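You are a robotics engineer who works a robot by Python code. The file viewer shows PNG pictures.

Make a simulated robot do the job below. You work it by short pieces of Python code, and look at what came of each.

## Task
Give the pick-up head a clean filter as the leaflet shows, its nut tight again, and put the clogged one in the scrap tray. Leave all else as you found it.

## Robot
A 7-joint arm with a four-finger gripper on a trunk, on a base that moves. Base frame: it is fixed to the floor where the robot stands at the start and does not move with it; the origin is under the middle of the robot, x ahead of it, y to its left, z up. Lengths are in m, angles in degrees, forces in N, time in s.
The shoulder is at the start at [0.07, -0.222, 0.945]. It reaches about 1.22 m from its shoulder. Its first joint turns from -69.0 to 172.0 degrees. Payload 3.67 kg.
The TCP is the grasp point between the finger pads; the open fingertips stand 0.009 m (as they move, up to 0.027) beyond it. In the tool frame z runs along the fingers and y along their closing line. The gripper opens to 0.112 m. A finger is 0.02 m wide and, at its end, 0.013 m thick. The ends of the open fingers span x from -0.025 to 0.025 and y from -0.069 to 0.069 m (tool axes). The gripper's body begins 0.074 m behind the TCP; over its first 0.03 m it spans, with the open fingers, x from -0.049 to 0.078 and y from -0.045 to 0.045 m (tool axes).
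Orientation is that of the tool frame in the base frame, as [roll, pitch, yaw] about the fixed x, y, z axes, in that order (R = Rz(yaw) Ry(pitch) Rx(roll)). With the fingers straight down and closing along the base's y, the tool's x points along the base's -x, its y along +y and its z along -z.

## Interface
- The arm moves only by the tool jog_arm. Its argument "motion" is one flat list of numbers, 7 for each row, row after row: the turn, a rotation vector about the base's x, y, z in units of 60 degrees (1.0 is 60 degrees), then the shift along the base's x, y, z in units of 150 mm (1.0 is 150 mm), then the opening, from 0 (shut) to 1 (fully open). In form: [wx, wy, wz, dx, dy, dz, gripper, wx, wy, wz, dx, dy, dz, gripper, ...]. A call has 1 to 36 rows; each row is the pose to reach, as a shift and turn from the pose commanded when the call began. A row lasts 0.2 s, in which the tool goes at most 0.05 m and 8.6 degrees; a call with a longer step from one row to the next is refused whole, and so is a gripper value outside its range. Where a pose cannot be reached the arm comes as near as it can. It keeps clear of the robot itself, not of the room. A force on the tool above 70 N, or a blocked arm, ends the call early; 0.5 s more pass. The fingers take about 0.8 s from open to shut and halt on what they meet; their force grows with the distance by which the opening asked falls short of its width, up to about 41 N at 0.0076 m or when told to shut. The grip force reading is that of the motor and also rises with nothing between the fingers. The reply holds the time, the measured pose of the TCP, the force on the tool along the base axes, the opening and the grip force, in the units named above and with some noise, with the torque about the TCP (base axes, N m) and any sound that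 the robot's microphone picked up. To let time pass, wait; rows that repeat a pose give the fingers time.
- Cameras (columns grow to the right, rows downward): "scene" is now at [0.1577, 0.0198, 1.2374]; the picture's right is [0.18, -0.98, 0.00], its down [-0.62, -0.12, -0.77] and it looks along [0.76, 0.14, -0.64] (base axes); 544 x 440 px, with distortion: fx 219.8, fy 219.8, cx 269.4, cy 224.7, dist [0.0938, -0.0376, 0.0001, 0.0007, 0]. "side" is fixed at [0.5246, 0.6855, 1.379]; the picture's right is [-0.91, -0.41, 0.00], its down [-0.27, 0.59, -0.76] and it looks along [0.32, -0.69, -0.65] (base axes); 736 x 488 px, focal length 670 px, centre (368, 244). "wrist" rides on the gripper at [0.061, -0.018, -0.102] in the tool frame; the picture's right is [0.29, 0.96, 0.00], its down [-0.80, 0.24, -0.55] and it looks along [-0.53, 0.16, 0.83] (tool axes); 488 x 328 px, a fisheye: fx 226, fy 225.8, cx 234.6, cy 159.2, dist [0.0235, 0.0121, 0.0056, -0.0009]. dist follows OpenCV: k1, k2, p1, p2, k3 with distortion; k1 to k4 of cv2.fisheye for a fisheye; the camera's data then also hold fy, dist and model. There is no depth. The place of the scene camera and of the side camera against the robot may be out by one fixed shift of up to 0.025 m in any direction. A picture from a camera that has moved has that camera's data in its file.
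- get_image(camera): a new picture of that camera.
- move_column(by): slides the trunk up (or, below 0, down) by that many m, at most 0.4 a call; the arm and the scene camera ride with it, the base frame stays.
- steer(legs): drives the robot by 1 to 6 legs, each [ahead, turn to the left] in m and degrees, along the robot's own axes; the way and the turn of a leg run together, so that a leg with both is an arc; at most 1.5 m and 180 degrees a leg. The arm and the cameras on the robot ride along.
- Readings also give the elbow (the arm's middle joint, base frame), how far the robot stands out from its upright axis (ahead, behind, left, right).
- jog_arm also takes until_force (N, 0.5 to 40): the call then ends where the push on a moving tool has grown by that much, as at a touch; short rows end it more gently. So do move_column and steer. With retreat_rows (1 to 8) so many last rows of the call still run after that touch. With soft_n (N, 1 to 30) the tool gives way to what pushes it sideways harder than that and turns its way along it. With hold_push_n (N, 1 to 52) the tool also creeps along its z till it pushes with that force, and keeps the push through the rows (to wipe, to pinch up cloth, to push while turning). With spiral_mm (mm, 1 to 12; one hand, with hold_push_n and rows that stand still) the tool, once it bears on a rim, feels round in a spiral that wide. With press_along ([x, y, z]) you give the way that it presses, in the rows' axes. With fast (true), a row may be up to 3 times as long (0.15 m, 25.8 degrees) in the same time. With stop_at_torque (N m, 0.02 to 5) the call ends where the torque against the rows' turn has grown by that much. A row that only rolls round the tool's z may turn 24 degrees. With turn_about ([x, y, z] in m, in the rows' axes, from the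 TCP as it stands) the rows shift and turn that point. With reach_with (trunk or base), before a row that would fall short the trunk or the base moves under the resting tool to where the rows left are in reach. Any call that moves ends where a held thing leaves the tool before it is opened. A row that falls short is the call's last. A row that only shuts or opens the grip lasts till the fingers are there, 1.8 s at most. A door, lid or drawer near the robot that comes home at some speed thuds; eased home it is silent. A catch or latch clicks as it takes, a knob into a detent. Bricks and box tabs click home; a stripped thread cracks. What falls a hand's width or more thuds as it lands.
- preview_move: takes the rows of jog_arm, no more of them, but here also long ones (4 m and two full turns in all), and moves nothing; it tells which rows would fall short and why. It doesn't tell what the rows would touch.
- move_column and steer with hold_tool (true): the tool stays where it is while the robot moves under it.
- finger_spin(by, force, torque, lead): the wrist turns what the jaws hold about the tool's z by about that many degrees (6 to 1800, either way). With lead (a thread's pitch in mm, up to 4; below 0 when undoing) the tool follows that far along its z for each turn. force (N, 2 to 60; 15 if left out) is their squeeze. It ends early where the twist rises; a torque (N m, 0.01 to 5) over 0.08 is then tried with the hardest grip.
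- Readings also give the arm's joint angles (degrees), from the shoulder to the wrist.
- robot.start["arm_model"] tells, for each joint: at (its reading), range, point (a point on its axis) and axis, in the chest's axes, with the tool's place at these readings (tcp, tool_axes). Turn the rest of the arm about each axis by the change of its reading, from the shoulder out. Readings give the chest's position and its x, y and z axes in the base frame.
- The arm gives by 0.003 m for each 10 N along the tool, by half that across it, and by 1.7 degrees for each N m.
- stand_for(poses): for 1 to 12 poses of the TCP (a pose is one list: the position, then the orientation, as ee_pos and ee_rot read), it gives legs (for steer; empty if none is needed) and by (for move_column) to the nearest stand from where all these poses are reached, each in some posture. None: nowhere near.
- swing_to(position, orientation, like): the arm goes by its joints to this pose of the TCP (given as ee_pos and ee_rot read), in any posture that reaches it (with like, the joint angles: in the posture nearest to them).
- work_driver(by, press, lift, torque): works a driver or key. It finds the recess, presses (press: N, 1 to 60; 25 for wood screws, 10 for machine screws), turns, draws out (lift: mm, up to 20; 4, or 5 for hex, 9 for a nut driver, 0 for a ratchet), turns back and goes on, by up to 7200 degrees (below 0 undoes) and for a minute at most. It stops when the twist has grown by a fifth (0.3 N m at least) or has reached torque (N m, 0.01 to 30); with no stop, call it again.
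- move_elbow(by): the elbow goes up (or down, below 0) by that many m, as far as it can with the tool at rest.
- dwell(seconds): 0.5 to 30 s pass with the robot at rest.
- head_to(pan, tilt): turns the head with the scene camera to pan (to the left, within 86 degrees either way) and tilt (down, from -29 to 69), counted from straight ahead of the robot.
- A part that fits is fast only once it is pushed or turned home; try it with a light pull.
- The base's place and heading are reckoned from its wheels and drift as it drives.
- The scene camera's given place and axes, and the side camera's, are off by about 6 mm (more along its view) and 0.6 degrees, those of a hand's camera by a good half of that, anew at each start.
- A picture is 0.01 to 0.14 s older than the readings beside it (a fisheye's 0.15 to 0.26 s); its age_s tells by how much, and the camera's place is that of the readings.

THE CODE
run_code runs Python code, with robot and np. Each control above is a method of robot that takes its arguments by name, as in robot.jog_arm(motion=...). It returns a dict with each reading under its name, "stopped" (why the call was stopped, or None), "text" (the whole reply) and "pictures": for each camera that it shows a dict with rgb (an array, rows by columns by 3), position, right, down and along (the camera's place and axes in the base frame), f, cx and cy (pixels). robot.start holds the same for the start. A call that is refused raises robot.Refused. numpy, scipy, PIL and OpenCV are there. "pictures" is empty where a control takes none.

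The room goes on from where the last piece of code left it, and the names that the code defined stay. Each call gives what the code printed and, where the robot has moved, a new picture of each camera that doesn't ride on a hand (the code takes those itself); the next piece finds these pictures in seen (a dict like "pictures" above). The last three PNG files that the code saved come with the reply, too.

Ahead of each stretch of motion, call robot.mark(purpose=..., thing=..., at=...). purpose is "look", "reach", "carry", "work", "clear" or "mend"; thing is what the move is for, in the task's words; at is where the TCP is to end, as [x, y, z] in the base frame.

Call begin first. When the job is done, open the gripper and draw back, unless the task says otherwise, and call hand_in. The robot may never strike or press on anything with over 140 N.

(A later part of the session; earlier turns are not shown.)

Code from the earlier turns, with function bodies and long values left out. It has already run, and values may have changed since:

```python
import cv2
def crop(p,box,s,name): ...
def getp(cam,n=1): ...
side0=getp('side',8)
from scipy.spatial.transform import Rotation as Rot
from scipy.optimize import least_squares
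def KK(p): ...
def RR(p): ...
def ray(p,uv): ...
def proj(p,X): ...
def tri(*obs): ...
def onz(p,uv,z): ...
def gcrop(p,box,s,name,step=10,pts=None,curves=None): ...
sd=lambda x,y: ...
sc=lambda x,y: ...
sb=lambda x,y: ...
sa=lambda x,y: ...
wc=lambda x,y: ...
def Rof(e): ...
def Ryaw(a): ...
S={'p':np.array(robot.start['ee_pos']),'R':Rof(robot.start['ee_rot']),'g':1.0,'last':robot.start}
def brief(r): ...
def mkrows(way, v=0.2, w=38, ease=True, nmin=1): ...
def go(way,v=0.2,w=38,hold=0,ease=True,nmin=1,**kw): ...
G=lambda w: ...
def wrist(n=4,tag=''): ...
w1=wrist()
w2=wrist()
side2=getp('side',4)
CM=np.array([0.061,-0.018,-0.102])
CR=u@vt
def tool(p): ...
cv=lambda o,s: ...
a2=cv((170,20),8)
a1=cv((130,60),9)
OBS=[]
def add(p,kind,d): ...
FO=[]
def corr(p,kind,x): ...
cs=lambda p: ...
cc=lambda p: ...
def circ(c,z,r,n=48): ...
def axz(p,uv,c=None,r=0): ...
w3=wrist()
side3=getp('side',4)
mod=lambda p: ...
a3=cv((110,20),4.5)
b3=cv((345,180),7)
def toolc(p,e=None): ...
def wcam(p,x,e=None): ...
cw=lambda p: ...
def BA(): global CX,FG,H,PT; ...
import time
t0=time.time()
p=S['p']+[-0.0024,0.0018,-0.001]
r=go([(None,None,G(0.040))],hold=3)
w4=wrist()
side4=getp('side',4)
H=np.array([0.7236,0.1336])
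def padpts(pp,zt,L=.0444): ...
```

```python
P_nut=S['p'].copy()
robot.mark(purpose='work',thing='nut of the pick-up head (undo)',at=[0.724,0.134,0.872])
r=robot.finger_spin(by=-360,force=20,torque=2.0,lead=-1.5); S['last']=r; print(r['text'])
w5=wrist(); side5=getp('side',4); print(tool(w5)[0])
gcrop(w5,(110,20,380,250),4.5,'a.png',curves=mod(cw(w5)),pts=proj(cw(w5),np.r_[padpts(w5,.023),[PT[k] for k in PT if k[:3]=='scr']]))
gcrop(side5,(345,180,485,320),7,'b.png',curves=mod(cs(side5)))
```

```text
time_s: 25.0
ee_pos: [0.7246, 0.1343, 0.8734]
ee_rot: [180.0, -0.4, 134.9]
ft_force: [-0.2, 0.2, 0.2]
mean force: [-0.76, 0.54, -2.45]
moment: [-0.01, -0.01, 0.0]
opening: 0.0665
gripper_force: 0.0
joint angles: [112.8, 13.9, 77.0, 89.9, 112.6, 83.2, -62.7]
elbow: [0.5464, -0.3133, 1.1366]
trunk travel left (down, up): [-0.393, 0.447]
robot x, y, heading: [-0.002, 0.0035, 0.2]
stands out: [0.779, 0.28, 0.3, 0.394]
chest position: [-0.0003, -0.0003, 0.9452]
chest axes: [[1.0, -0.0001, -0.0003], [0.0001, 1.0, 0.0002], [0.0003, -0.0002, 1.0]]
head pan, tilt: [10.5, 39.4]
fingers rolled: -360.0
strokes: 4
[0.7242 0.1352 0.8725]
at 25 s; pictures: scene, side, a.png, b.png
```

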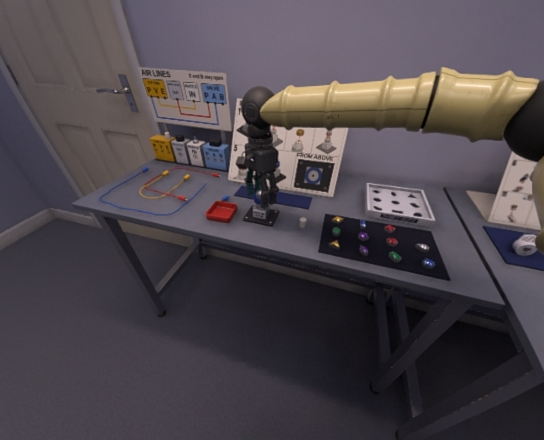

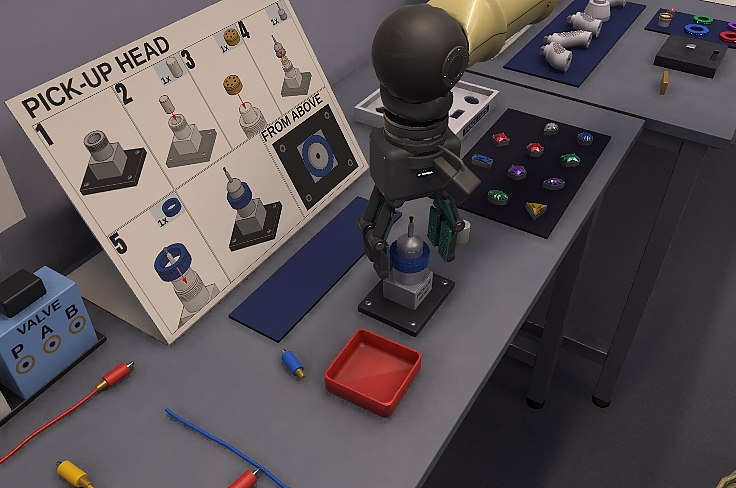

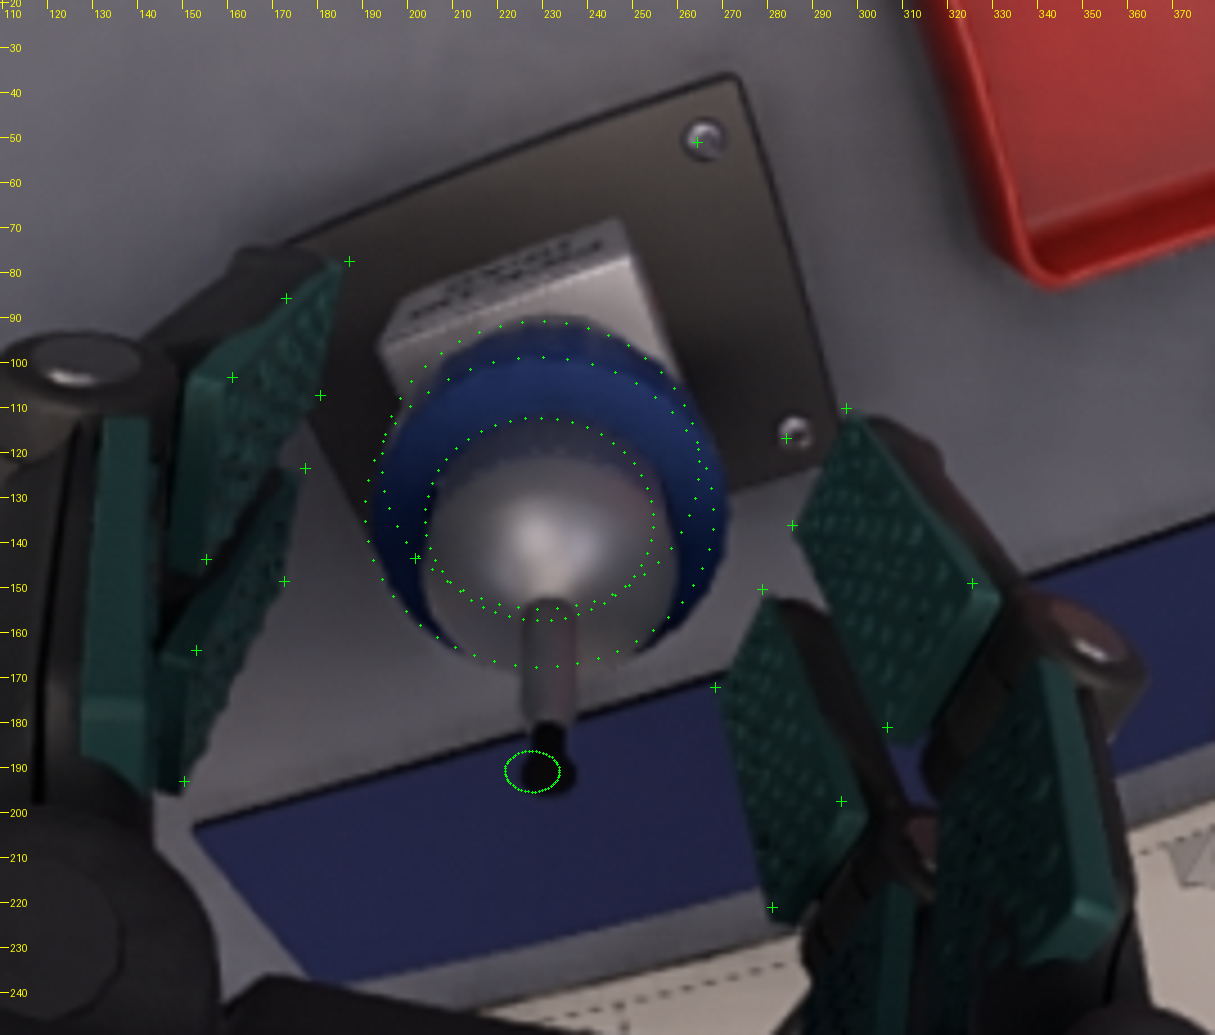

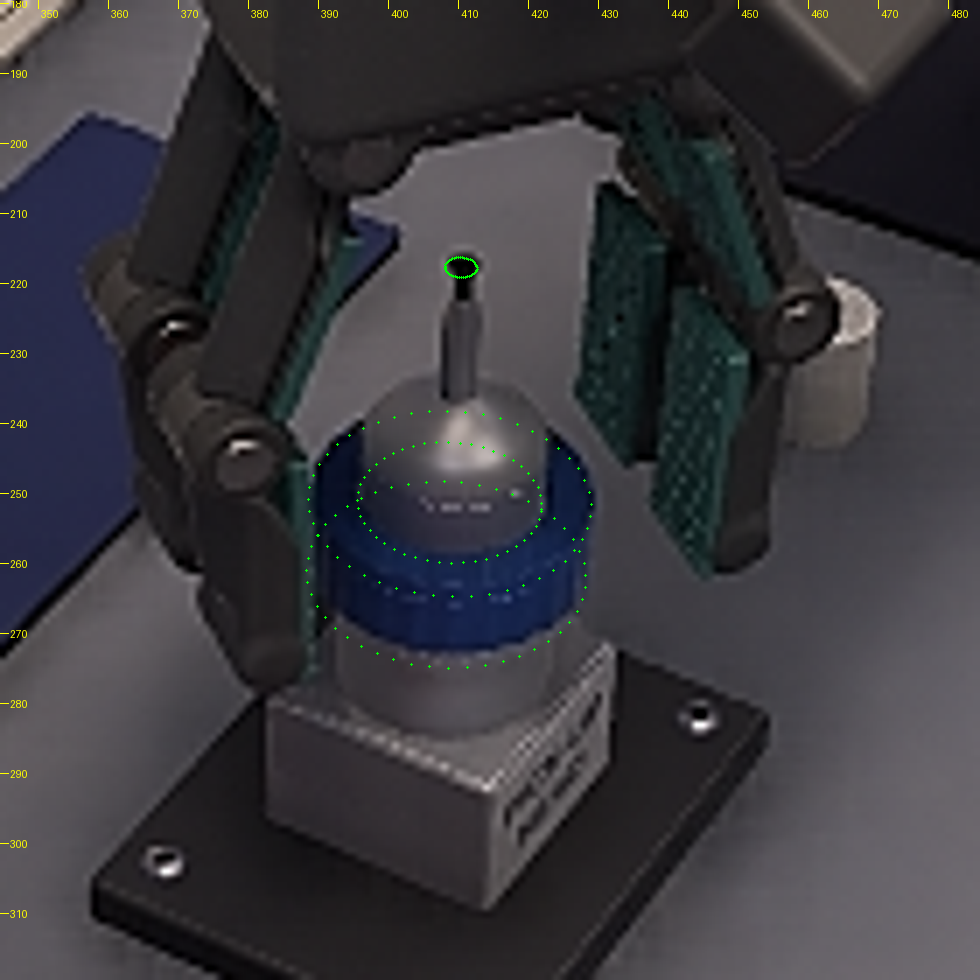

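```python
robot.mark(purpose='work',thing='nut of the pick-up head (undo)',at=[0.724,0.134,0.88])
r=robot.finger_spin(by=-1440,force=15,lead=-2.0); S['last']=r; print(r['text'])
w6=wrist(); side6=getp('side',4); print(tool(w6)[0])
gcrop(w6,(110,20,380,250),4.5,'a.png')
gcrop(side6,(345,180,485,320),7,'b.png',curves=mod(cs(side6)))
```

```text
time_s: 58.2
ee_pos: [0.7254, 0.1337, 0.8812]
ee_rot: [179.4, 0.1, -134.6]
ft_force: [-0.7, -0.3, -0.6]
moment: [-0.02, 0.02, -0.02]
opening: 0.0441
gripper_force: 40.4
joint angles: [106.8, 14.8, 85.8, 89.5, 106.7, 90.0, -151.3]
elbow: [0.5595, -0.3164, 1.0914]
trunk travel left (down, up): [-0.393, 0.447]
robot x, y, heading: [-0.002, 0.0035, 0.2]
stands out: [0.778, 0.28, 0.3, 0.395]
chest position: [-0.0004, -0.0003, 0.9451]
chest axes: [[1.0, 0.0, -0.0002], [0.0, 1.0, 0.0002], [0.0002, -0.0002, 1.0]]
head pan, tilt: [10.5, 39.4]
fingers rolled: -810.0
strokes: 6
stopped: it has come off its thread and is still held
[0.725  0.1344 0.8815]
at 58 s; pictures: scene, side, a.png, b.png
```

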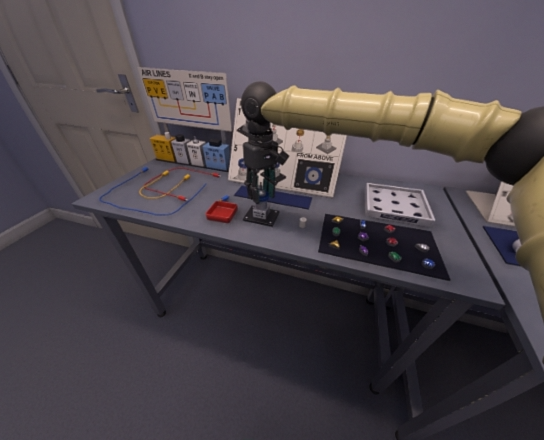

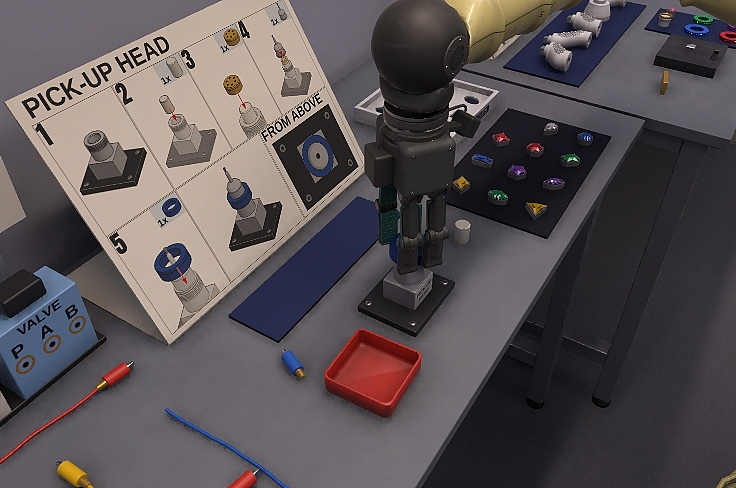

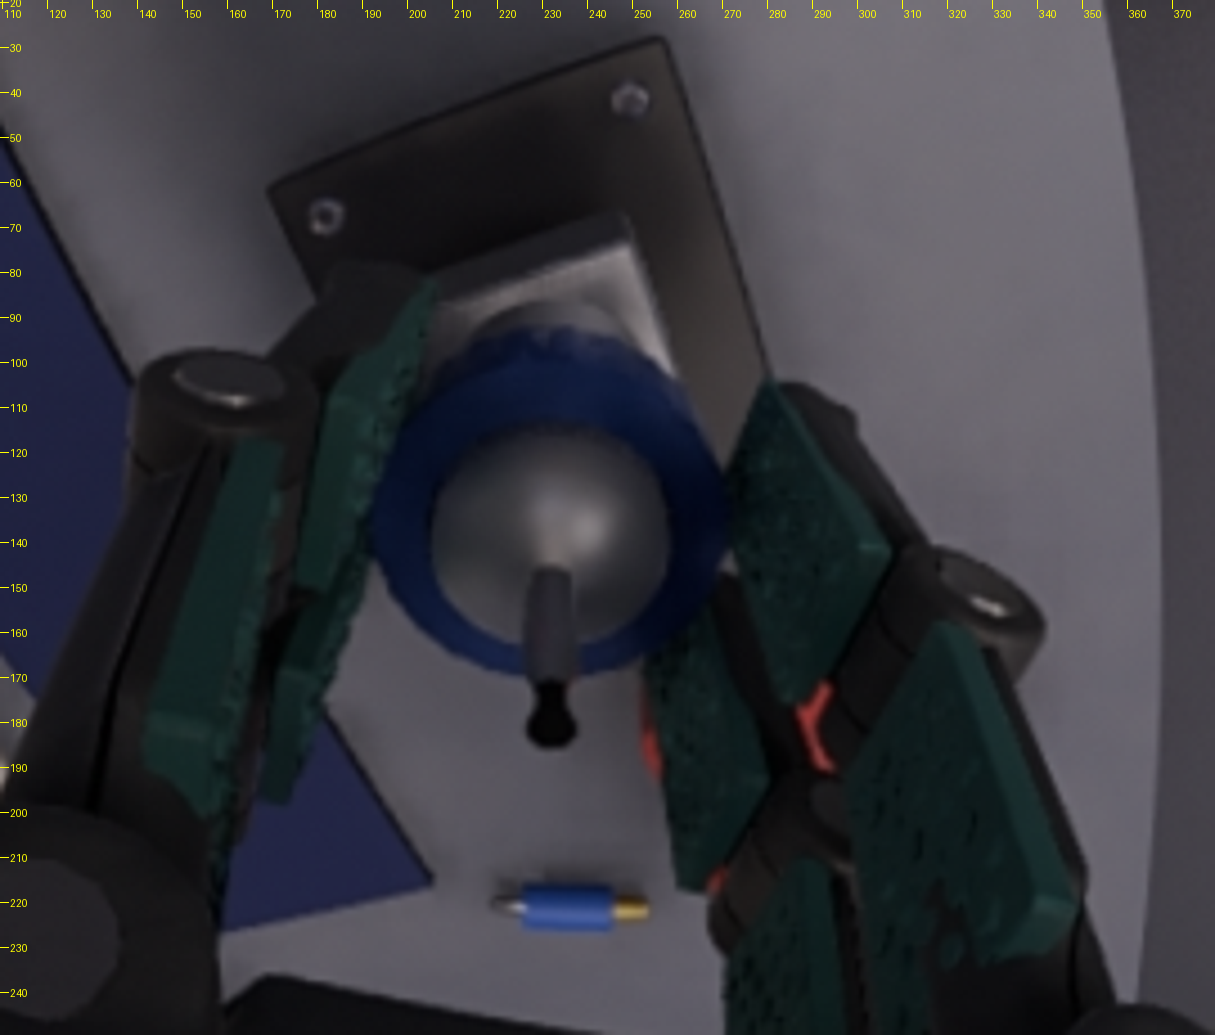

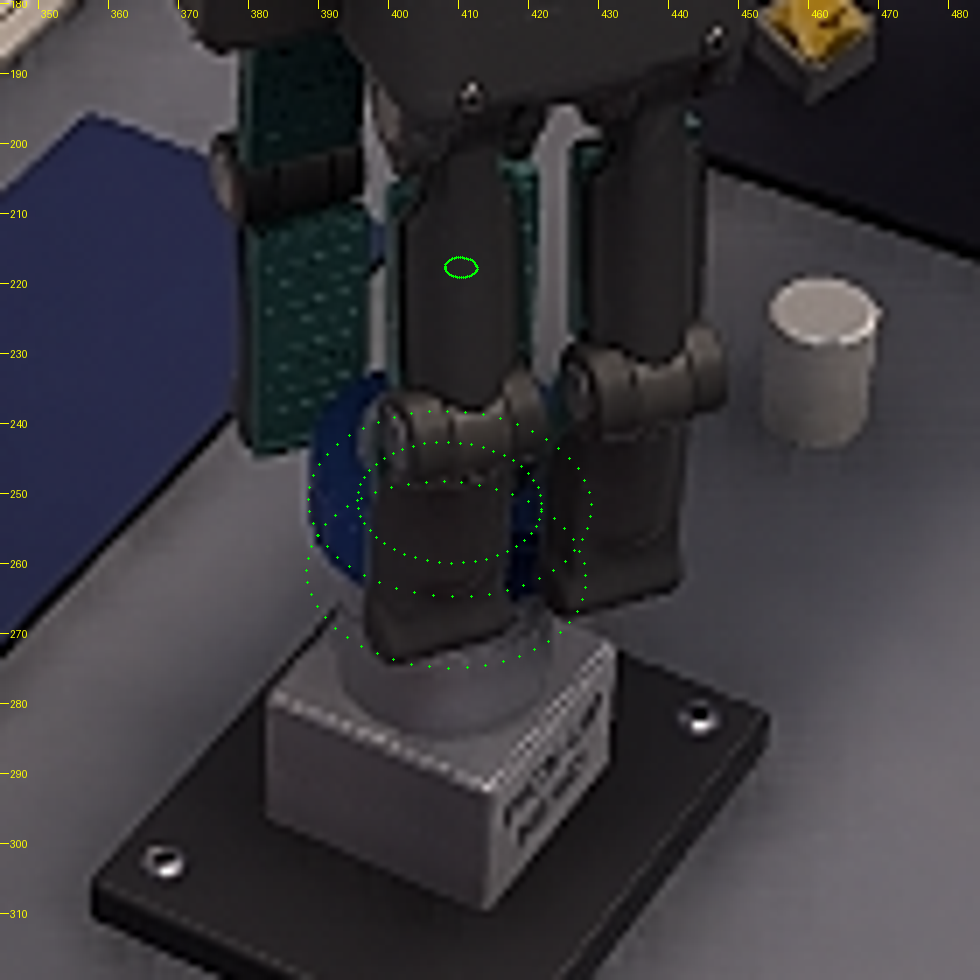

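```python
S['p']=np.array([P_nut[0],P_nut[1],0.879]); S['R']=Ryaw(45); S['g']=0.0
robot.mark(purpose='carry',thing='nut',at=[0.856,0.200,0.814])
r=go([(S['p']+[0,0,0.066],None,None)],v=0.04)
w7=wrist(); side7=getp('side',4); print(tool(w7)[0],S['p'])
gcrop(w7,(110,20,380,250),4.5,'a.png')
gcrop(side7,(345,150,485,320),6,'b.png',curves=mod(cs(side7))[-1:])
```

```text
t 60.7 pos [0.7266, 0.1341, 0.9475] rot [179.4, 0.0, -134.6] F [0.2, -0.6, -0.6] M [-0.01, 0.02, 0.03] op 0.0441 gf 40.9 stop None
[0.7258 0.1337 0.9476] [0.722  0.1338 0.945 ]
at 61 s; pictures: scene, side, a.png, b.png
```

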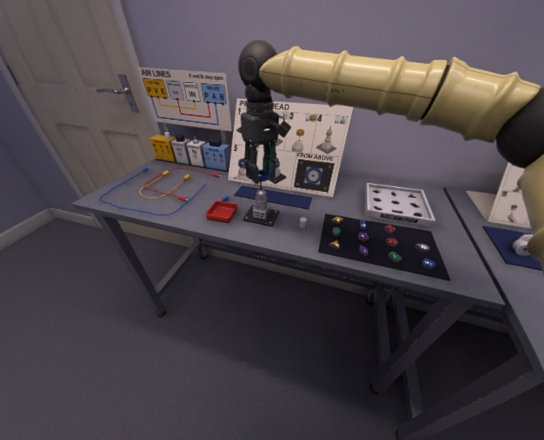

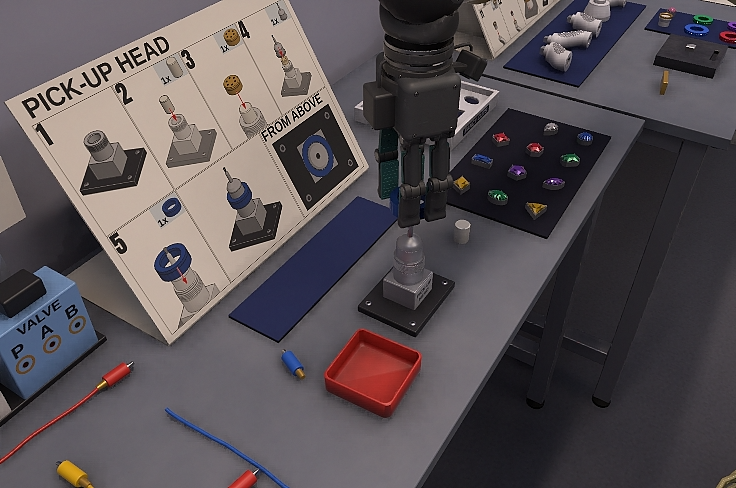

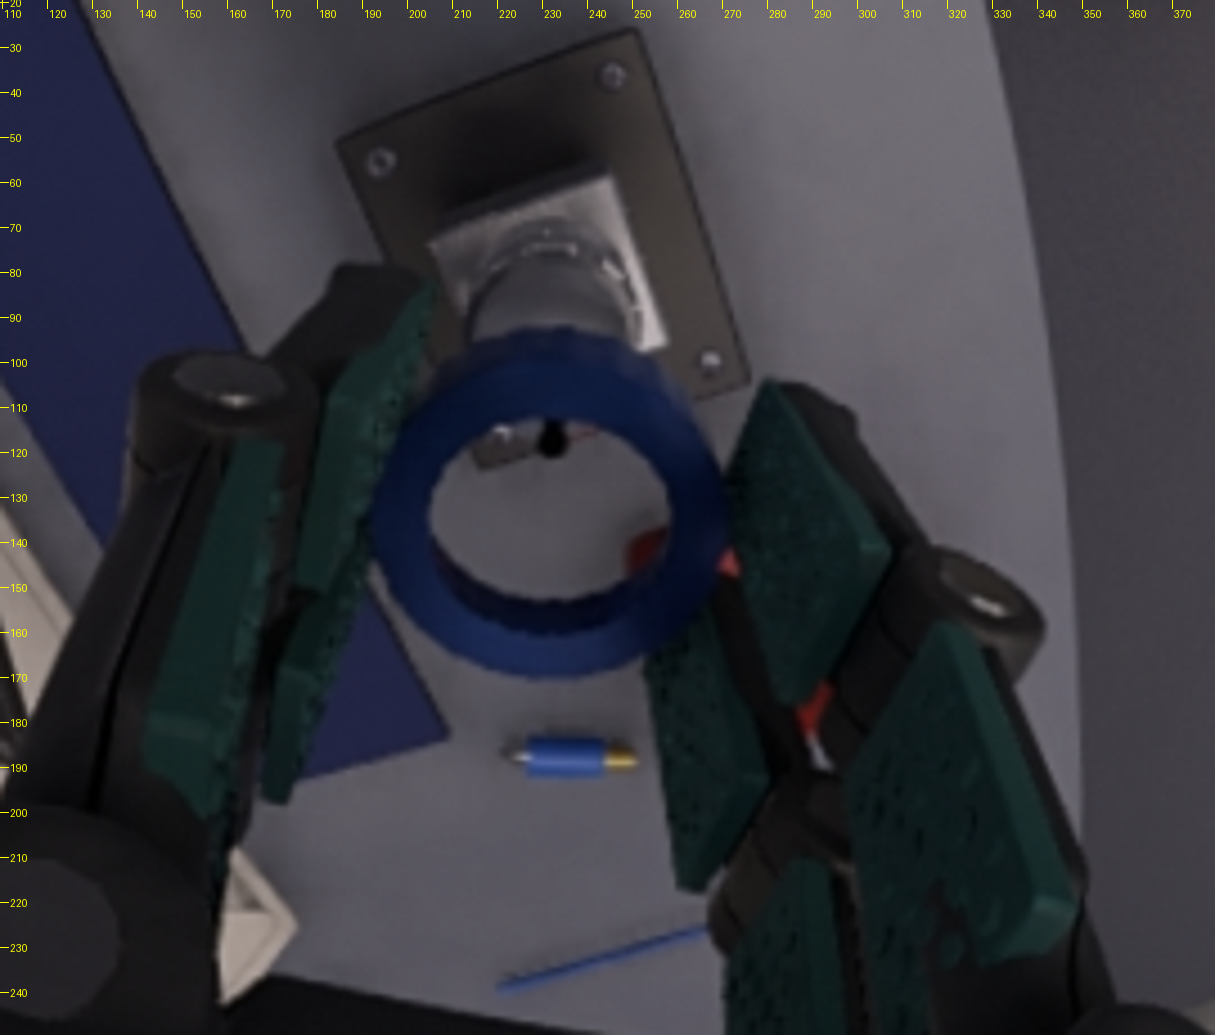

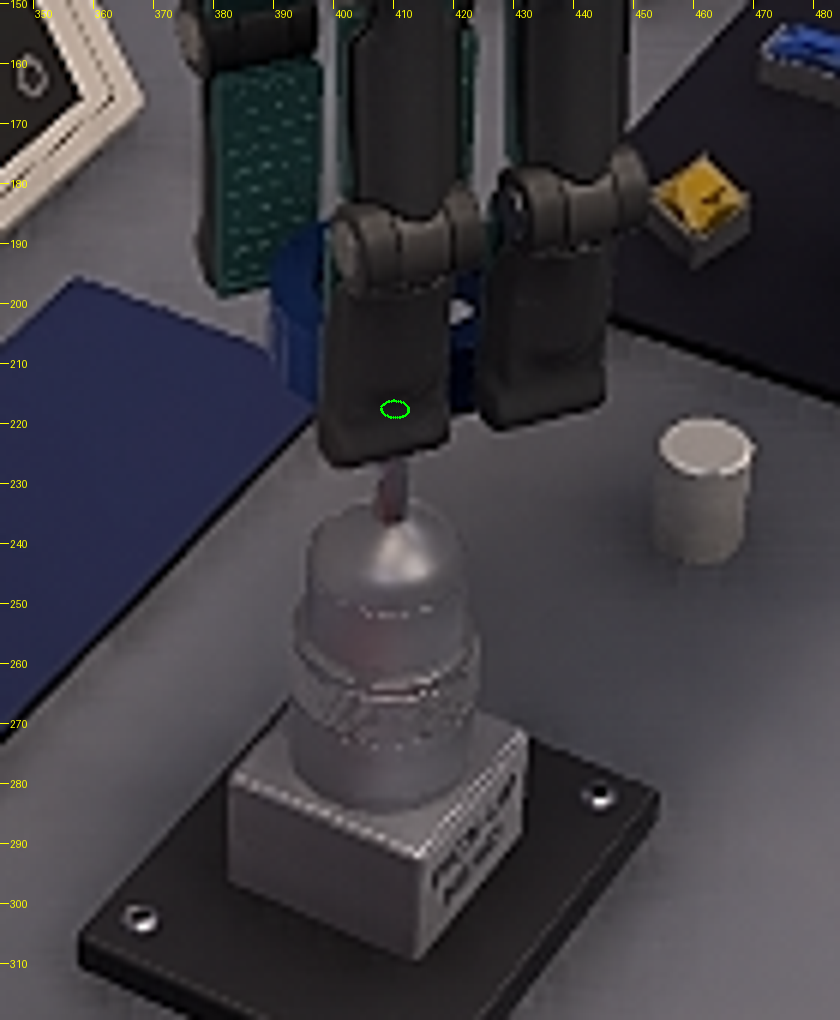

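```python
add(w4,'wrist',{'tip':a3(547,812),'scrFL':a3(708,140),'scrFR':a3(288,301),'pFL':a3(744,75),'pFR':a3(226,279),'bFL':a3(632,260)})
add(w5,'wrist',{'tip':a3(548,775),'scrFL':a3(703,140),'scrBL':a3(795,434),'pFL':a3(739,76),'matFR':a3(191,829),'bFL':a3(629,255),'bFR':a3(378,350)})
add(w6,'wrist',{'tip':a3(551,728),'scrFR':a3(630,101),'scrBR':a3(325,216),'pFR':a3(665,38),'pBR':a3(266,192),'matFL':a3(434,884),'bFR':a3(631,247)})
add(w7,'wrist',{'tip':a3(552,444),'scrFR':a3(613,75),'scrBR':a3(380,161),'scrFL':a3(710,362),'pFR':a3(637,29),'pBR':a3(334,145),'pFL':a3(751,382),'pBL':a3(479,472),'matFL':a3(451,738),'bFR':a3(611,176),'bFL':a3(668,343)})
BA()
def fitcirc(p,uvs,r=None,z=None,frame='tool'):
    # circle normal to z of the frame
    q=cw(p) if p.get('model')=='fisheye' else cs(p)
    T,R=toolc(p) if frame=='tool' else (np.zeros(3),np.eye(3))
    rs=[ray(q,uv) for uv in uvs]; o=R.T@(rs[0][0]-T); D=np.array([R.T@d for _,d in rs])
    def res(x):
        zz=x[2] if z is None else z; rr=x[2] if r is None else r
        X=o+D*((zz-o[2])/D[:,2])[:,None]; return np.linalg.norm(X[:,:2]-x[:2],axis=1)-rr
    z0=(0.01 if frame=='tool' else .82) if z is None else z
    c=(o+D*((z0-o[2])/D[:,2])[:,None]).mean(0)
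    s=least_squares(res,[c[0],c[1],z0 if z is None else .015],x_scale=.001,xtol=1e-12,ftol=1e-12,gtol=1e-15); return s.x,round(float(np.abs(s.fun).max()),5)
outer=[a3(*q) for q in [(552,680),(370,520),(729,520),(552,357),(420,630),(640,655)]]
inner=[a3(*q) for q in [(552,417),(429,515),(672,515),(552,634)]]
print(fitcirc(w7,outer,r=.023)); 
for z in (.008,.010,.012): print(fitcirc(w7,outer,z=z),fitcirc(w7,inner,z=z))
b7=cv((345,150),6); s7=cs(side7); H=np.mean([PT[k] for k in ['scrFL','scrFR','scrBL','scrBR']],0)[:2]
for n,uv,r in [('flL',b7(294,645),0),('flR',b7(481,645),0),('fl top',b7(388,692),.0175),('seam',b7(388,704),.0175),('thread end',b7(388,745),.0175),('line',b7(388,614),.015),('nozL',b7(307,570),0),('nozR',b7(468,570),0)]: print(n,axz(s7,uv,r=r))
gcrop(side7,(380,225,440,295),14,'a.png')
```

```text
rms 0.558828916734619
[[-0.0006  0.0006 -0.0007]
 [ 0.0057 -0.0038  0.0022]
 [-0.0007  0.0004 -0.0025]
 [ 0.001  -0.0006 -0.0047]
 [ 0.0013 -0.0015 -0.0002]
 [ 0.0013 -0.0105 -0.0065]
 [ 0.0035 -0.0075 -0.017 ]]
fingers [0.0247 0.0056 0.0443 0.0007 0.0028 0.0187 0.0217]
e [-0.      0.0003  0.0004 -0.0014  0.0009 -0.0025] [0.5135 0.3732 0.9585] [0.5161 0.3729 0.961 ]
e [-0.001   0.0008 -0.0005  0.0014 -0.0009 -0.0004] [0.65  0.186 0.983] [0.6532 0.1851 0.984 ]
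e [0.0002 0.0016 0.0004 0.0014 0.0036 0.0101] [0.7218 0.1295 0.9487] [0.7229 0.1284 0.9499]
e [ 0.0012 -0.0012  0.0003 -0.0009 -0.0002 -0.0011] [0.7263 0.1323 0.8695] [0.7273 0.1329 0.8708]
e [ 0.0021 -0.0002  0.0006  0.0006 -0.0006 -0.001 ] [0.724  0.1344 0.8683] [0.7252 0.1334 0.87  ]
e [-0.0002 -0.0008  0.0004 -0.0008 -0.0007 -0.001 ] [0.724  0.1344 0.8729] [0.7246 0.1343 0.8734]
e [-0.0013 -0.001  -0.0007  0.001  -0.     -0.001 ] [0.7237 0.1334 0.8808] [0.7254 0.1337 0.8812]
e [-0.0012  0.0005 -0.0008  0.0016 -0.0005 -0.0016] [0.7246 0.1342 0.9468] [0.7266 0.1341 0.9475]
bFL [0.7058 0.1577 0.821 ]
bFR [0.7001 0.1161 0.8211]
filt [ 0.6994 -0.0002  0.8079]
leafL [0.9384 0.3156 0.7874]
leafR [ 0.88   -0.1005  0.787 ]
leafTL [1.0849 0.295  1.0481]
matBL [0.9012 0.2501 0.7869]
matBR [ 0.8643 -0.0263  0.7869]
matFL [0.8297 0.2594 0.7869]
matFR [ 0.7911 -0.0153  0.7869]
pBL [0.7696 0.1773 0.7912]
pBR [0.7562 0.08   0.7912]
pFL [0.6918 0.1884 0.7911]
pFR [0.6785 0.0907 0.7912]
plug [0.9567 0.3557 0.7895]
scrBL [0.7593 0.1694 0.7924]
scrBR [0.7485 0.09   0.7922]
scrFL [0.6994 0.1777 0.7922]
scrFR [0.6887 0.0983 0.7922]
tip [0.7241 0.1341 0.9068]
screw centre [0.724  0.1339 0.7922] plate [0.724  0.1341 0.7911]
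(array([ 0.0009, -0.0007,  0.0102]), 0.00039)
(array([ 0.0021, -0.001 ,  0.0225]), 0.00038) (array([ 0.0022, -0.0008,  0.0153]), 0.0001)
(array([ 0.001 , -0.0007,  0.023 ]), 0.00039) (array([ 0.0011, -0.0005,  0.0155]), 0.00011)
(array([-0.    , -0.0004,  0.0234]), 0.00039) (array([ 0.0001, -0.0002,  0.0158]), 0.00011)
flL (0.8482, 0.0172)
flR (0.8506, -0.0185)
fl top (0.8526, -0.0013)
seam (0.8495, -0.0014)
thread end (0.839, -0.0018)
line (0.8698, -0.0005)
nozL (0.8671, 0.0151)
nozR (0.869, -0.0151)
at 61 s; pictures: a.png
```

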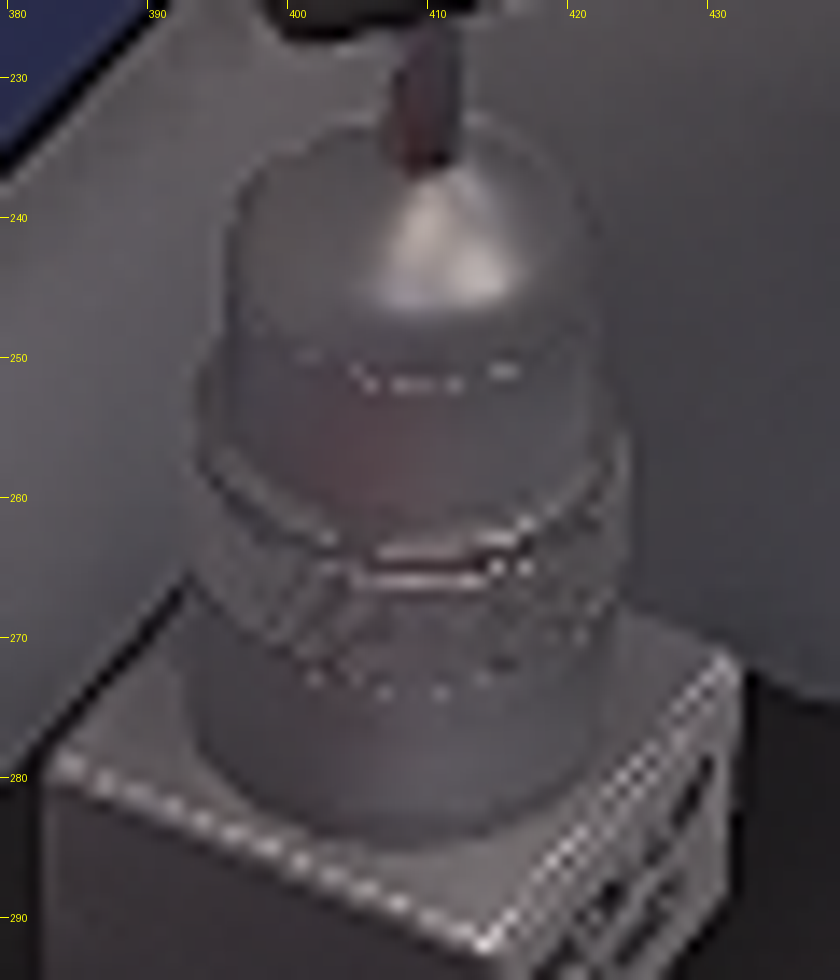

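```python
H=np.array([0.724,0.134]); S['p']=S['p']+[0.002,0.0002,0.0018]
NUT=np.array([0.857,0.203]); NOZ=np.array([0.845,0.118]); CAP=np.array([0.834,0.035])
RY=Ryaw(-45)
robot.mark(purpose='carry',thing='nut',at=[*NUT,0.813])
r=go([([0.775,0.16,0.945],Ryaw(24),None),([0.84,0.194,0.89],Ryaw(-3),None),([*NUT,0.85],Ryaw(-8),None),([*NUT,0.822],None,None)],v=0.16)
w8=wrist()
r=go([([*NUT,0.808],None,None)],v=0.008,ease=False,until_force=2.5)
w9=wrist(); side9=getp('side',4); print(tool(w8)[0],tool(w9)[0])
gcrop(w9,(0,0,488,328),2.4,'a.png',step=20)
gcrop(side9,(225,220,365,350),7,'b.png')
```

```text
t 63.2 pos [0.8587, 0.2034, 0.8235] rot [179.3, 0.1, 172.8] F [-1.1, 0.2, 0.6] M [0.03, 0.01, -0.02] op 0.0441 gf 40.9 stop None
time_s: 65.4
ee_pos: [0.8569, 0.2043, 0.8142]
ee_rot: [179.3, 0.1, 172.8]
ft_force: [-0.3, -0.1, 1.1]
moment: [-0.02, 0.06, 0.02]
opening: 0.0441
gripper_force: 40.4
joint angles: [103.1, 0.6, 78.2, 61.4, 107.2, 85.6, -113.9]
elbow: [0.5772, -0.1938, 1.057]
joints allow a turn about the tool's z of: [300.0, -60.0]
trunk travel left (down, up): [-0.393, 0.447]
robot x, y, heading: [-0.002, 0.0035, 0.2]
stands out: [0.913, 0.28, 0.3, 0.3]
chest position: [-0.0004, -0.0002, 0.9451]
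chest axes: [[1.0, 0.0, -0.0002], [0.0, 1.0, 0.0001], [0.0002, -0.0001, 1.0]]
head pan, tilt: [10.5, 39.4]
stopped in row 9: the force on the tool changed by as much as was asked; the commanded pose now lies on the row's line, as far along as the tool got
[0.8567 0.2042 0.8222] [0.8569 0.2025 0.813 ]
at 65 s; pictures: scene, side, a.png, b.png
```

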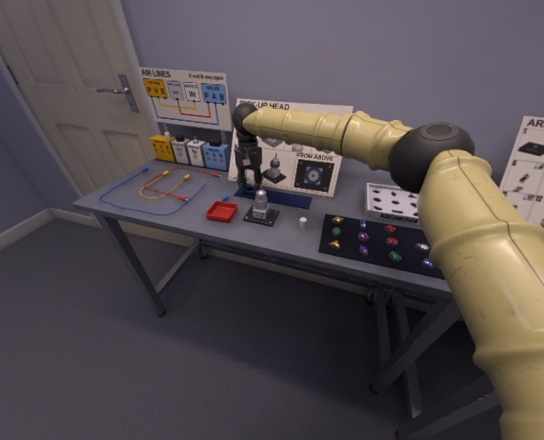

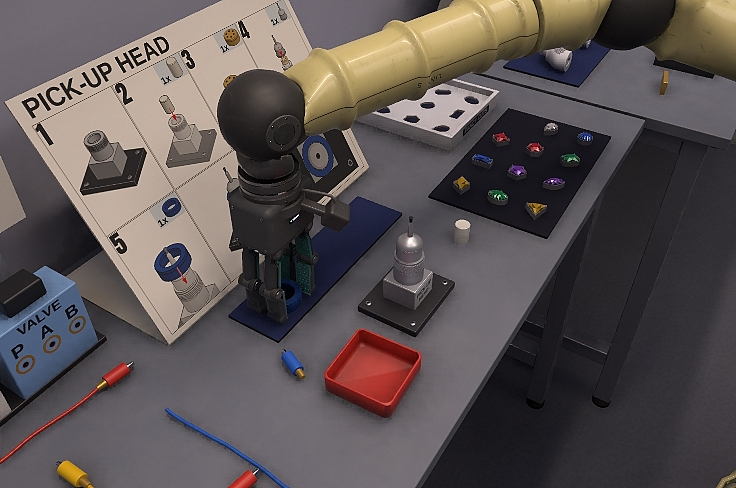

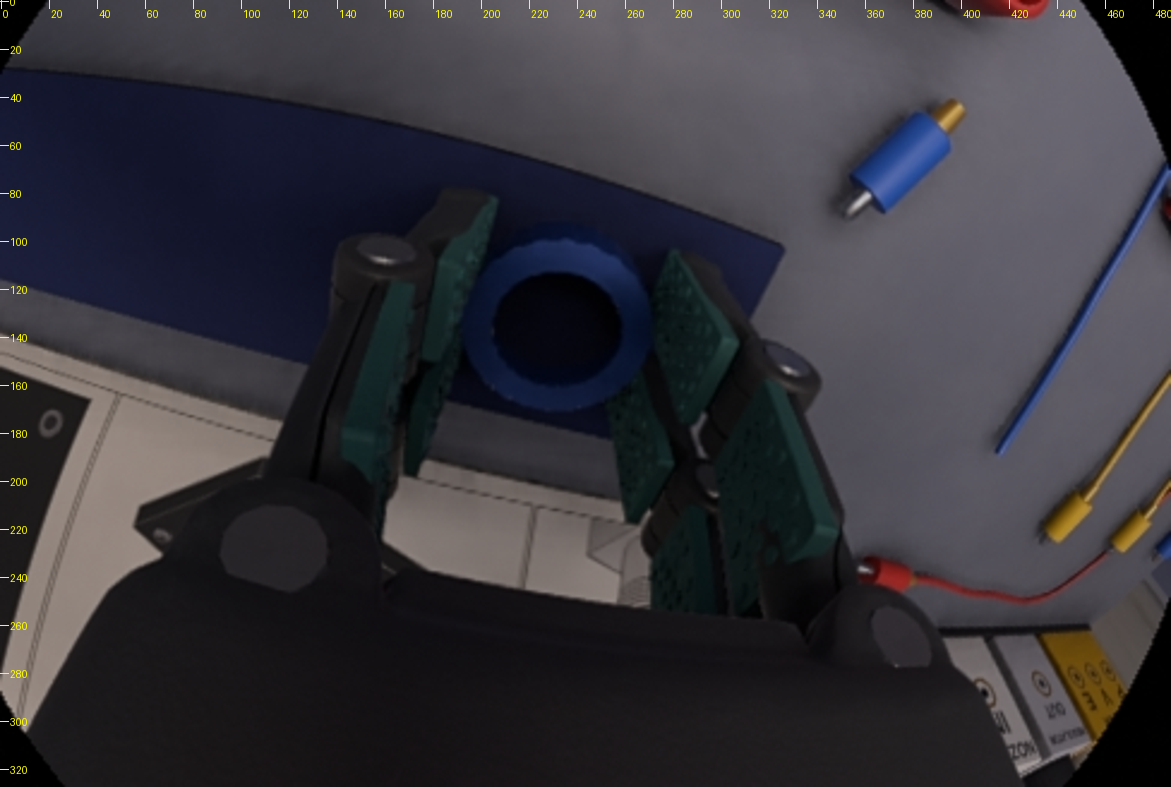

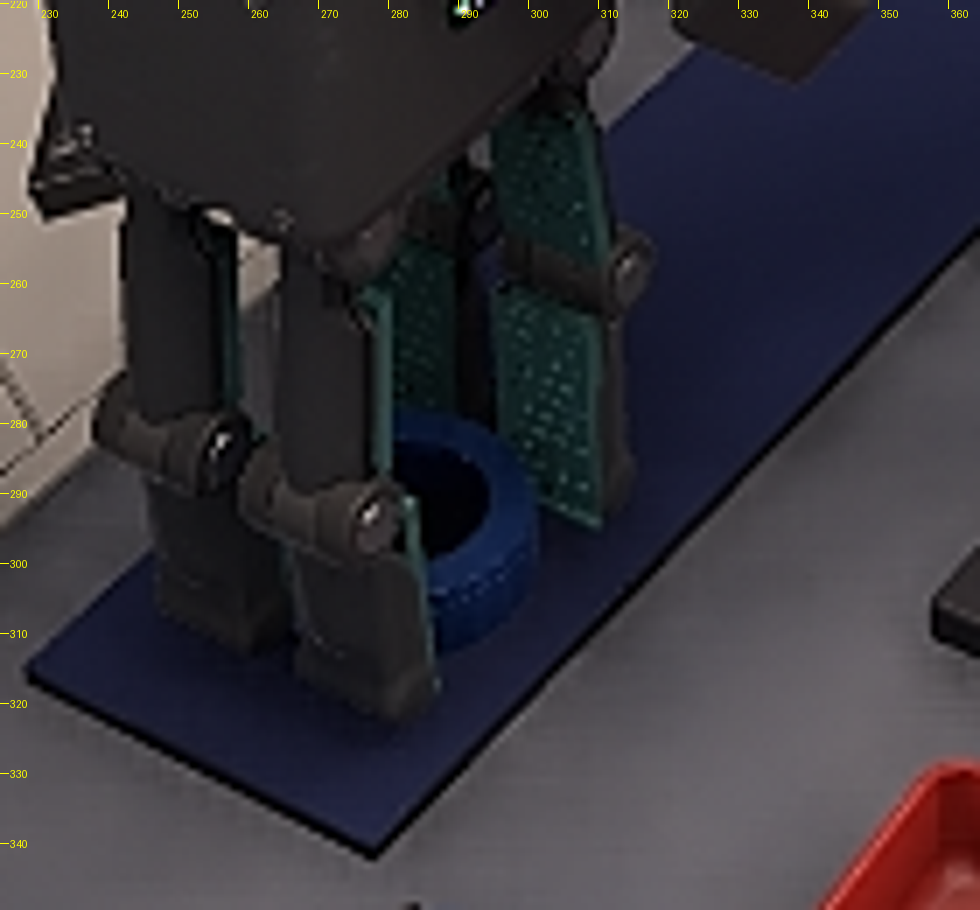

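```python
S['p']=np.array([*NUT,0.813]); S['R']=Rof([179.4,0.1,172.7])
robot.mark(purpose='clear',thing='nut',at=[*NUT,0.85])
r=go([(None,None,G(0.058))])
w10=wrist()
robot.mark(purpose='reach',thing='nozzle',at=[*H,0.882])
r=go([([*NUT,0.85],Ryaw(-8),None),([0.835,0.191,0.915],Ryaw(-20),None),([0.785,0.166,0.95],Ryaw(-33),G(.054)),([0.738,0.141,0.949],Ryaw(-43),G(.05)),([*H,0.935],RY,None),([*H,0.90],None,None)],v=0.15,hold=1)
w11=wrist(); side11=getp('side',4); print(tool(w11)[0])
def gray(p):
    if 'gray' not in p: p['gray']=p['rgb'].astype(np.float32).mean(2)
    return p['gray']
def patch(p,q,X,n,st):
    g=np.arange(-n,n+1)*st; xx,yy=np.meshgrid(g,g); uv=proj(q,np.c_[X[0]+xx.ravel(),X[1]+yy.ravel(),np.full(xx.size,X[2])]).reshape(2*n+1,2*n+1,2).astype(np.float32)
    return cv2.remap(gray(p),uv[...,0],uv[...,1],cv2.INTER_CUBIC)
def locate(p,verbose=True,skip=()):
    p.pop('e',None); q=cw(p); obs=[]; st=.0004
    for n,X in PT.items():
        if n in ('tip','filt','plug','leafTL') or n in skip: continue
        uv=proj(q,X)[0]
        if not(10<uv[0]<478 and 8<uv[1]<235): continue
        refs=[o[0] for o in OBS if o[1]=='wrist' and o[2]==n and o[0] is not p]
        refs.sort(key=lambda a:np.linalg.norm(a['position']-p['position'])); est=[]
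        for a in refs[:2]:
            qa=cw(a); t=patch(a,qa,X,13,st); im=patch(p,q,X,25,st); c=cv2.matchTemplate(im,t,cv2.TM_CCOEFF_NORMED)
            j,i=np.unravel_index(c.argmax(),c.shape)
            if c.max()<.88 or i in(0,24) or j in(0,24): continue
            dx=.5*(c[j,i-1]-c[j,i+1])/(c[j,i-1]-2*c[j,i]+c[j,i+1]); dy=.5*(c[j-1,i]-c[j+1,i])/(c[j-1,i]-2*c[j,i]+c[j+1,i])
            est.append(proj(q,X+[(i+dx-12)*st,(j+dy-12)*st,0])[0])
        if est: obs.append((n,X,np.mean(est,0)))
    XS=np.array([o[1] for o in obs]); U=np.array([o[2] for o in obs])
    # prior: mean of the camera's reading and the arm's reading
    pr=.5*(p['ee_pos']-[.0012,0,.0009]-tool(p)[0])
    f=lambda e:np.r_[((proj(wcam(p,CX,e),XS)-U)/.35).ravel() if len(obs) else [],(e[:3]-pr)/.0008,e[3:]/.0012]
    s=least_squares(f,np.zeros(6),x_scale=.001,loss='soft_l1'); p['e']=s.x
    if verbose: print('hand',toolc(p)[0],'cmd',S['p'],'z-axis',toolc(p)[1][:,2],{o[0]:round(float(np.linalg.norm(s.fun[2*i:2*i+2])*.35),2) for i,o in enumerate(obs)})
    return toolc(p)[0]
locate(w11)
noz=lambda q,c=H,z0=.851:[proj(q,circ(c,z0+z,r)) for z,r in [(0.002,.0175),(0.019,.015),(0.056,.0025)]]
gcrop(w11,(110,20,380,250),4.5,'a.png',curves=noz(cw(w11)))
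gcrop(side11,(250,170,485,340),4.5,'b.png')
```

```text
t 66.1 pos [0.8564, 0.204, 0.8131] rot [179.3, 0.1, 172.8] F [-0.2, -0.1, 0.3] M [-0.02, -0.01, 0.0] op 0.058 gf 0.0 stop None
t 68.7 pos [0.724, 0.1351, 0.8981] rot [-179.8, 0.1, 134.8] F [0.1, -0.5, 1.2] M [0.02, -0.01, -0.01] op 0.0501 gf 0.0 stop None
[0.7227 0.1346 0.8988]
hand [0.7244 0.1347 0.9021] cmd [0.724 0.134 0.9  ] z-axis [-0.0048 -0.0035 -1.    ] {'bFL': 0.24, 'bFR': 0.61, 'matBR': 0.4, 'pBR': 0.57, 'pFL': 0.1, 'pFR': 0.17, 'scrBL': 0.3, 'scrFL': 0.15, 'scrFR': 0.17}
at 69 s; pictures: scene, side, a.png, b.png
```

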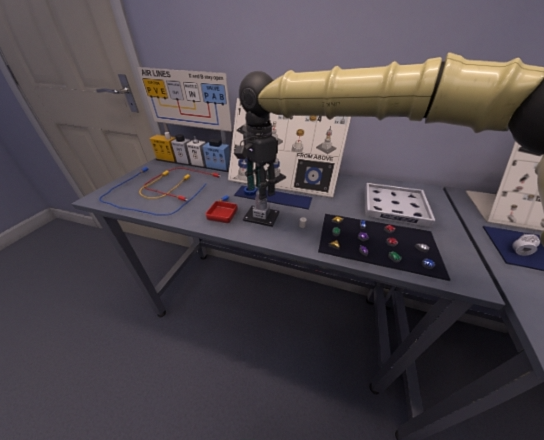

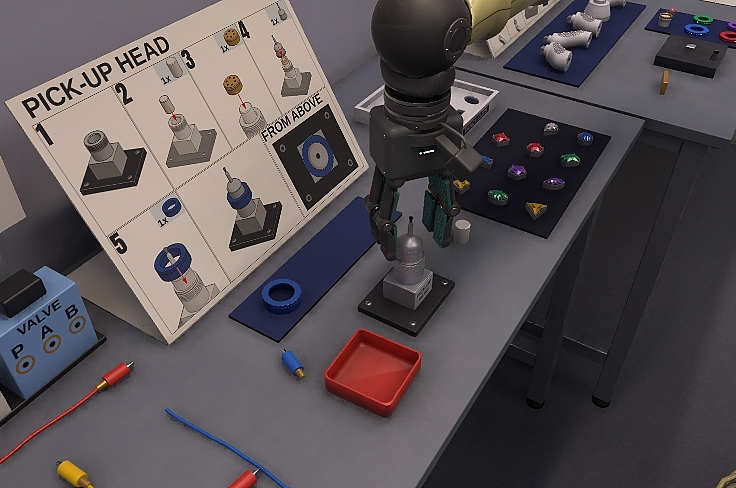

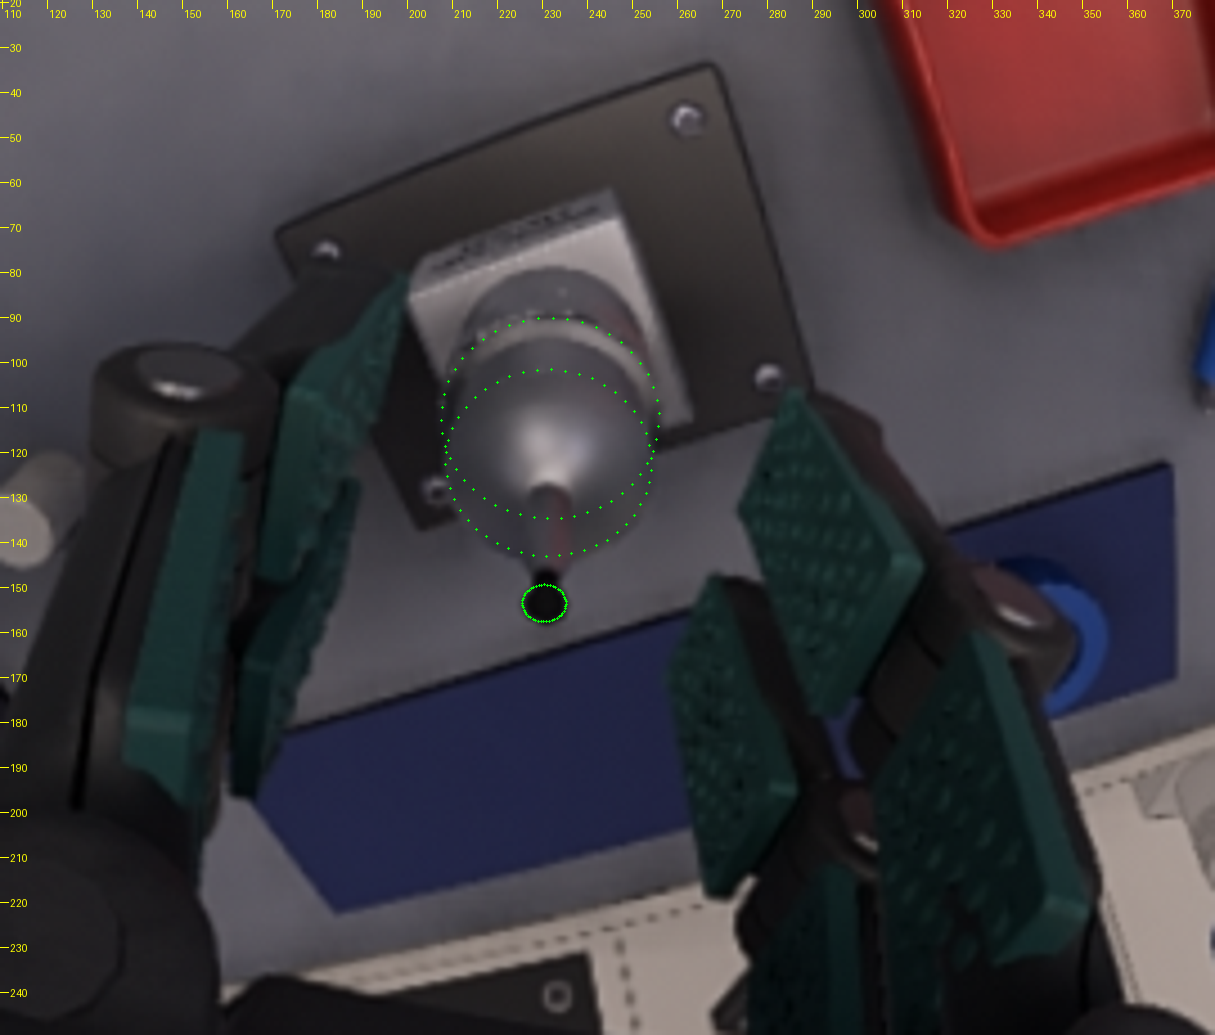

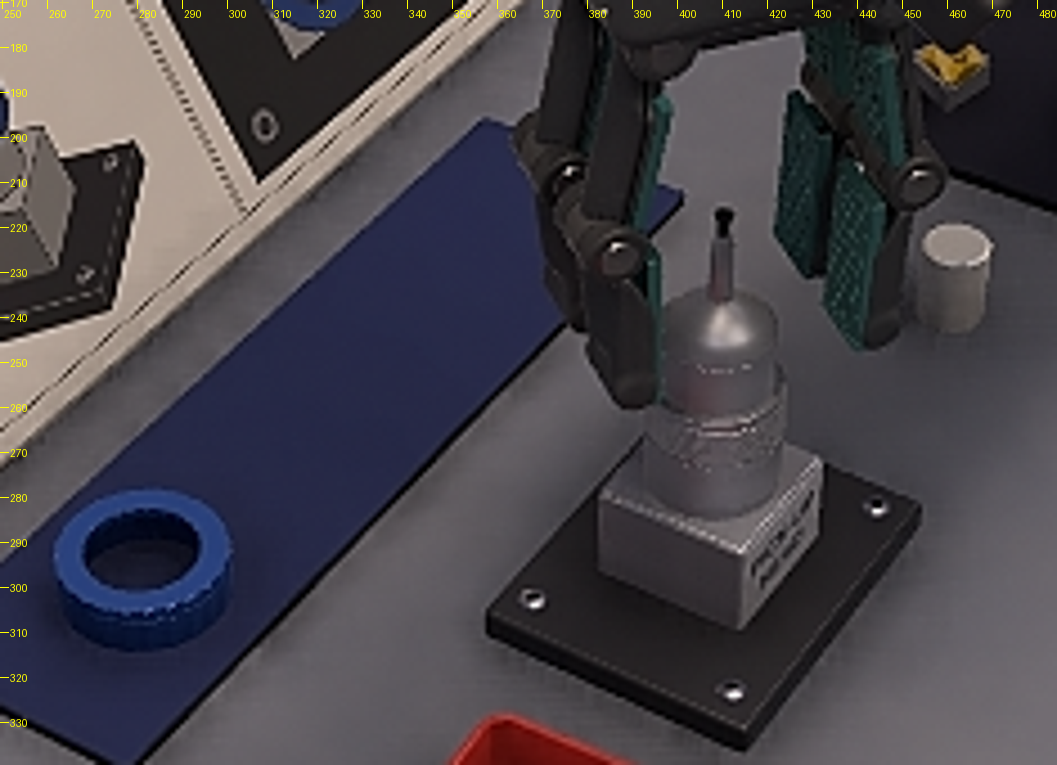

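```python
def ledpx(sp,uv0):
    u,v=int(round(uv0[0])),int(round(uv0[1])); a=sp['rgb'][v-9:v+10,u-14:u+15,1].astype(float); w=np.clip(a-120,0,None)
    if w.sum()<500: return None
    yy,xx=np.mgrid[v-9:v+10,u-14:u+15]; return np.array([(xx*w).sum(),(yy*w).sum()])/w.sum()
pairs=[(w2,side2,(432,102)),(w3,side3,(423,175)),(w4,side4,(425,177)),(w5,side5,(425,173))]
L=[ledpx(s,uv) for _,s,uv in pairs]; print(L)
def f(x): return np.r_[np.ravel([proj(cs(s),toolc(w)[0]+toolc(w)[1]@x)[0]-l for (w,s,_),l in zip(pairs,L)]),(x[0]-.035)/.01]
s=least_squares(f,[.035,0,-.11],x_scale=.001); LED=s.x; print(LED,s.fun)
T,R=toolc(w11); uv=proj(cs(side11),T+R@LED)[0]; print(uv,ledpx(side11,uv))
T,R=tool(w11); print(proj(cs(side11),T+R@LED)[0])
```

```text
[array([433.1363, 101.9185]), array([423.8734, 174.5849]), array([425.6137, 176.8309]), array([424.7854, 173.1107])]
[ 0.0312  0.0001 -0.1117] [ 0.6065 -0.0538 -0.3305 -0.2307 -0.5747  0.4829  0.2612 -0.1811 -0.3845]
[425.9277 148.3899] [426.7638 151.5447]
[427.3776 151.6122]
at 69 s; pictures: none, as the robot has not moved
```

```python
print(w11['age_s'])
w12=wrist(); side12=getp('side',4); print(w12['age_s'],tool(w12)[0]); locate(w12)
T,R=toolc(w12); uv=proj(cs(side12),T+R@LED)[0]; print(uv,ledpx(side12,uv))
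print(np.abs(gray(w12)-gray(w11)).mean())
```

```text
0.209
0.209 [0.7227 0.1346 0.8988]
hand [0.7244 0.1347 0.9021] cmd [0.724 0.134 0.9  ] z-axis [-0.0048 -0.0035 -1.    ] {'bFL': 0.24, 'bFR': 0.61, 'matBR': 0.39, 'pBR': 0.58, 'pFL': 0.1, 'pFR': 0.16, 'scrBL': 0.29, 'scrFL': 0.16, 'scrFR': 0.17}
[425.9337 148.3756] [426.7673 151.5443]
0.6341297
at 69 s; pictures: none, as the robot has not moved
```

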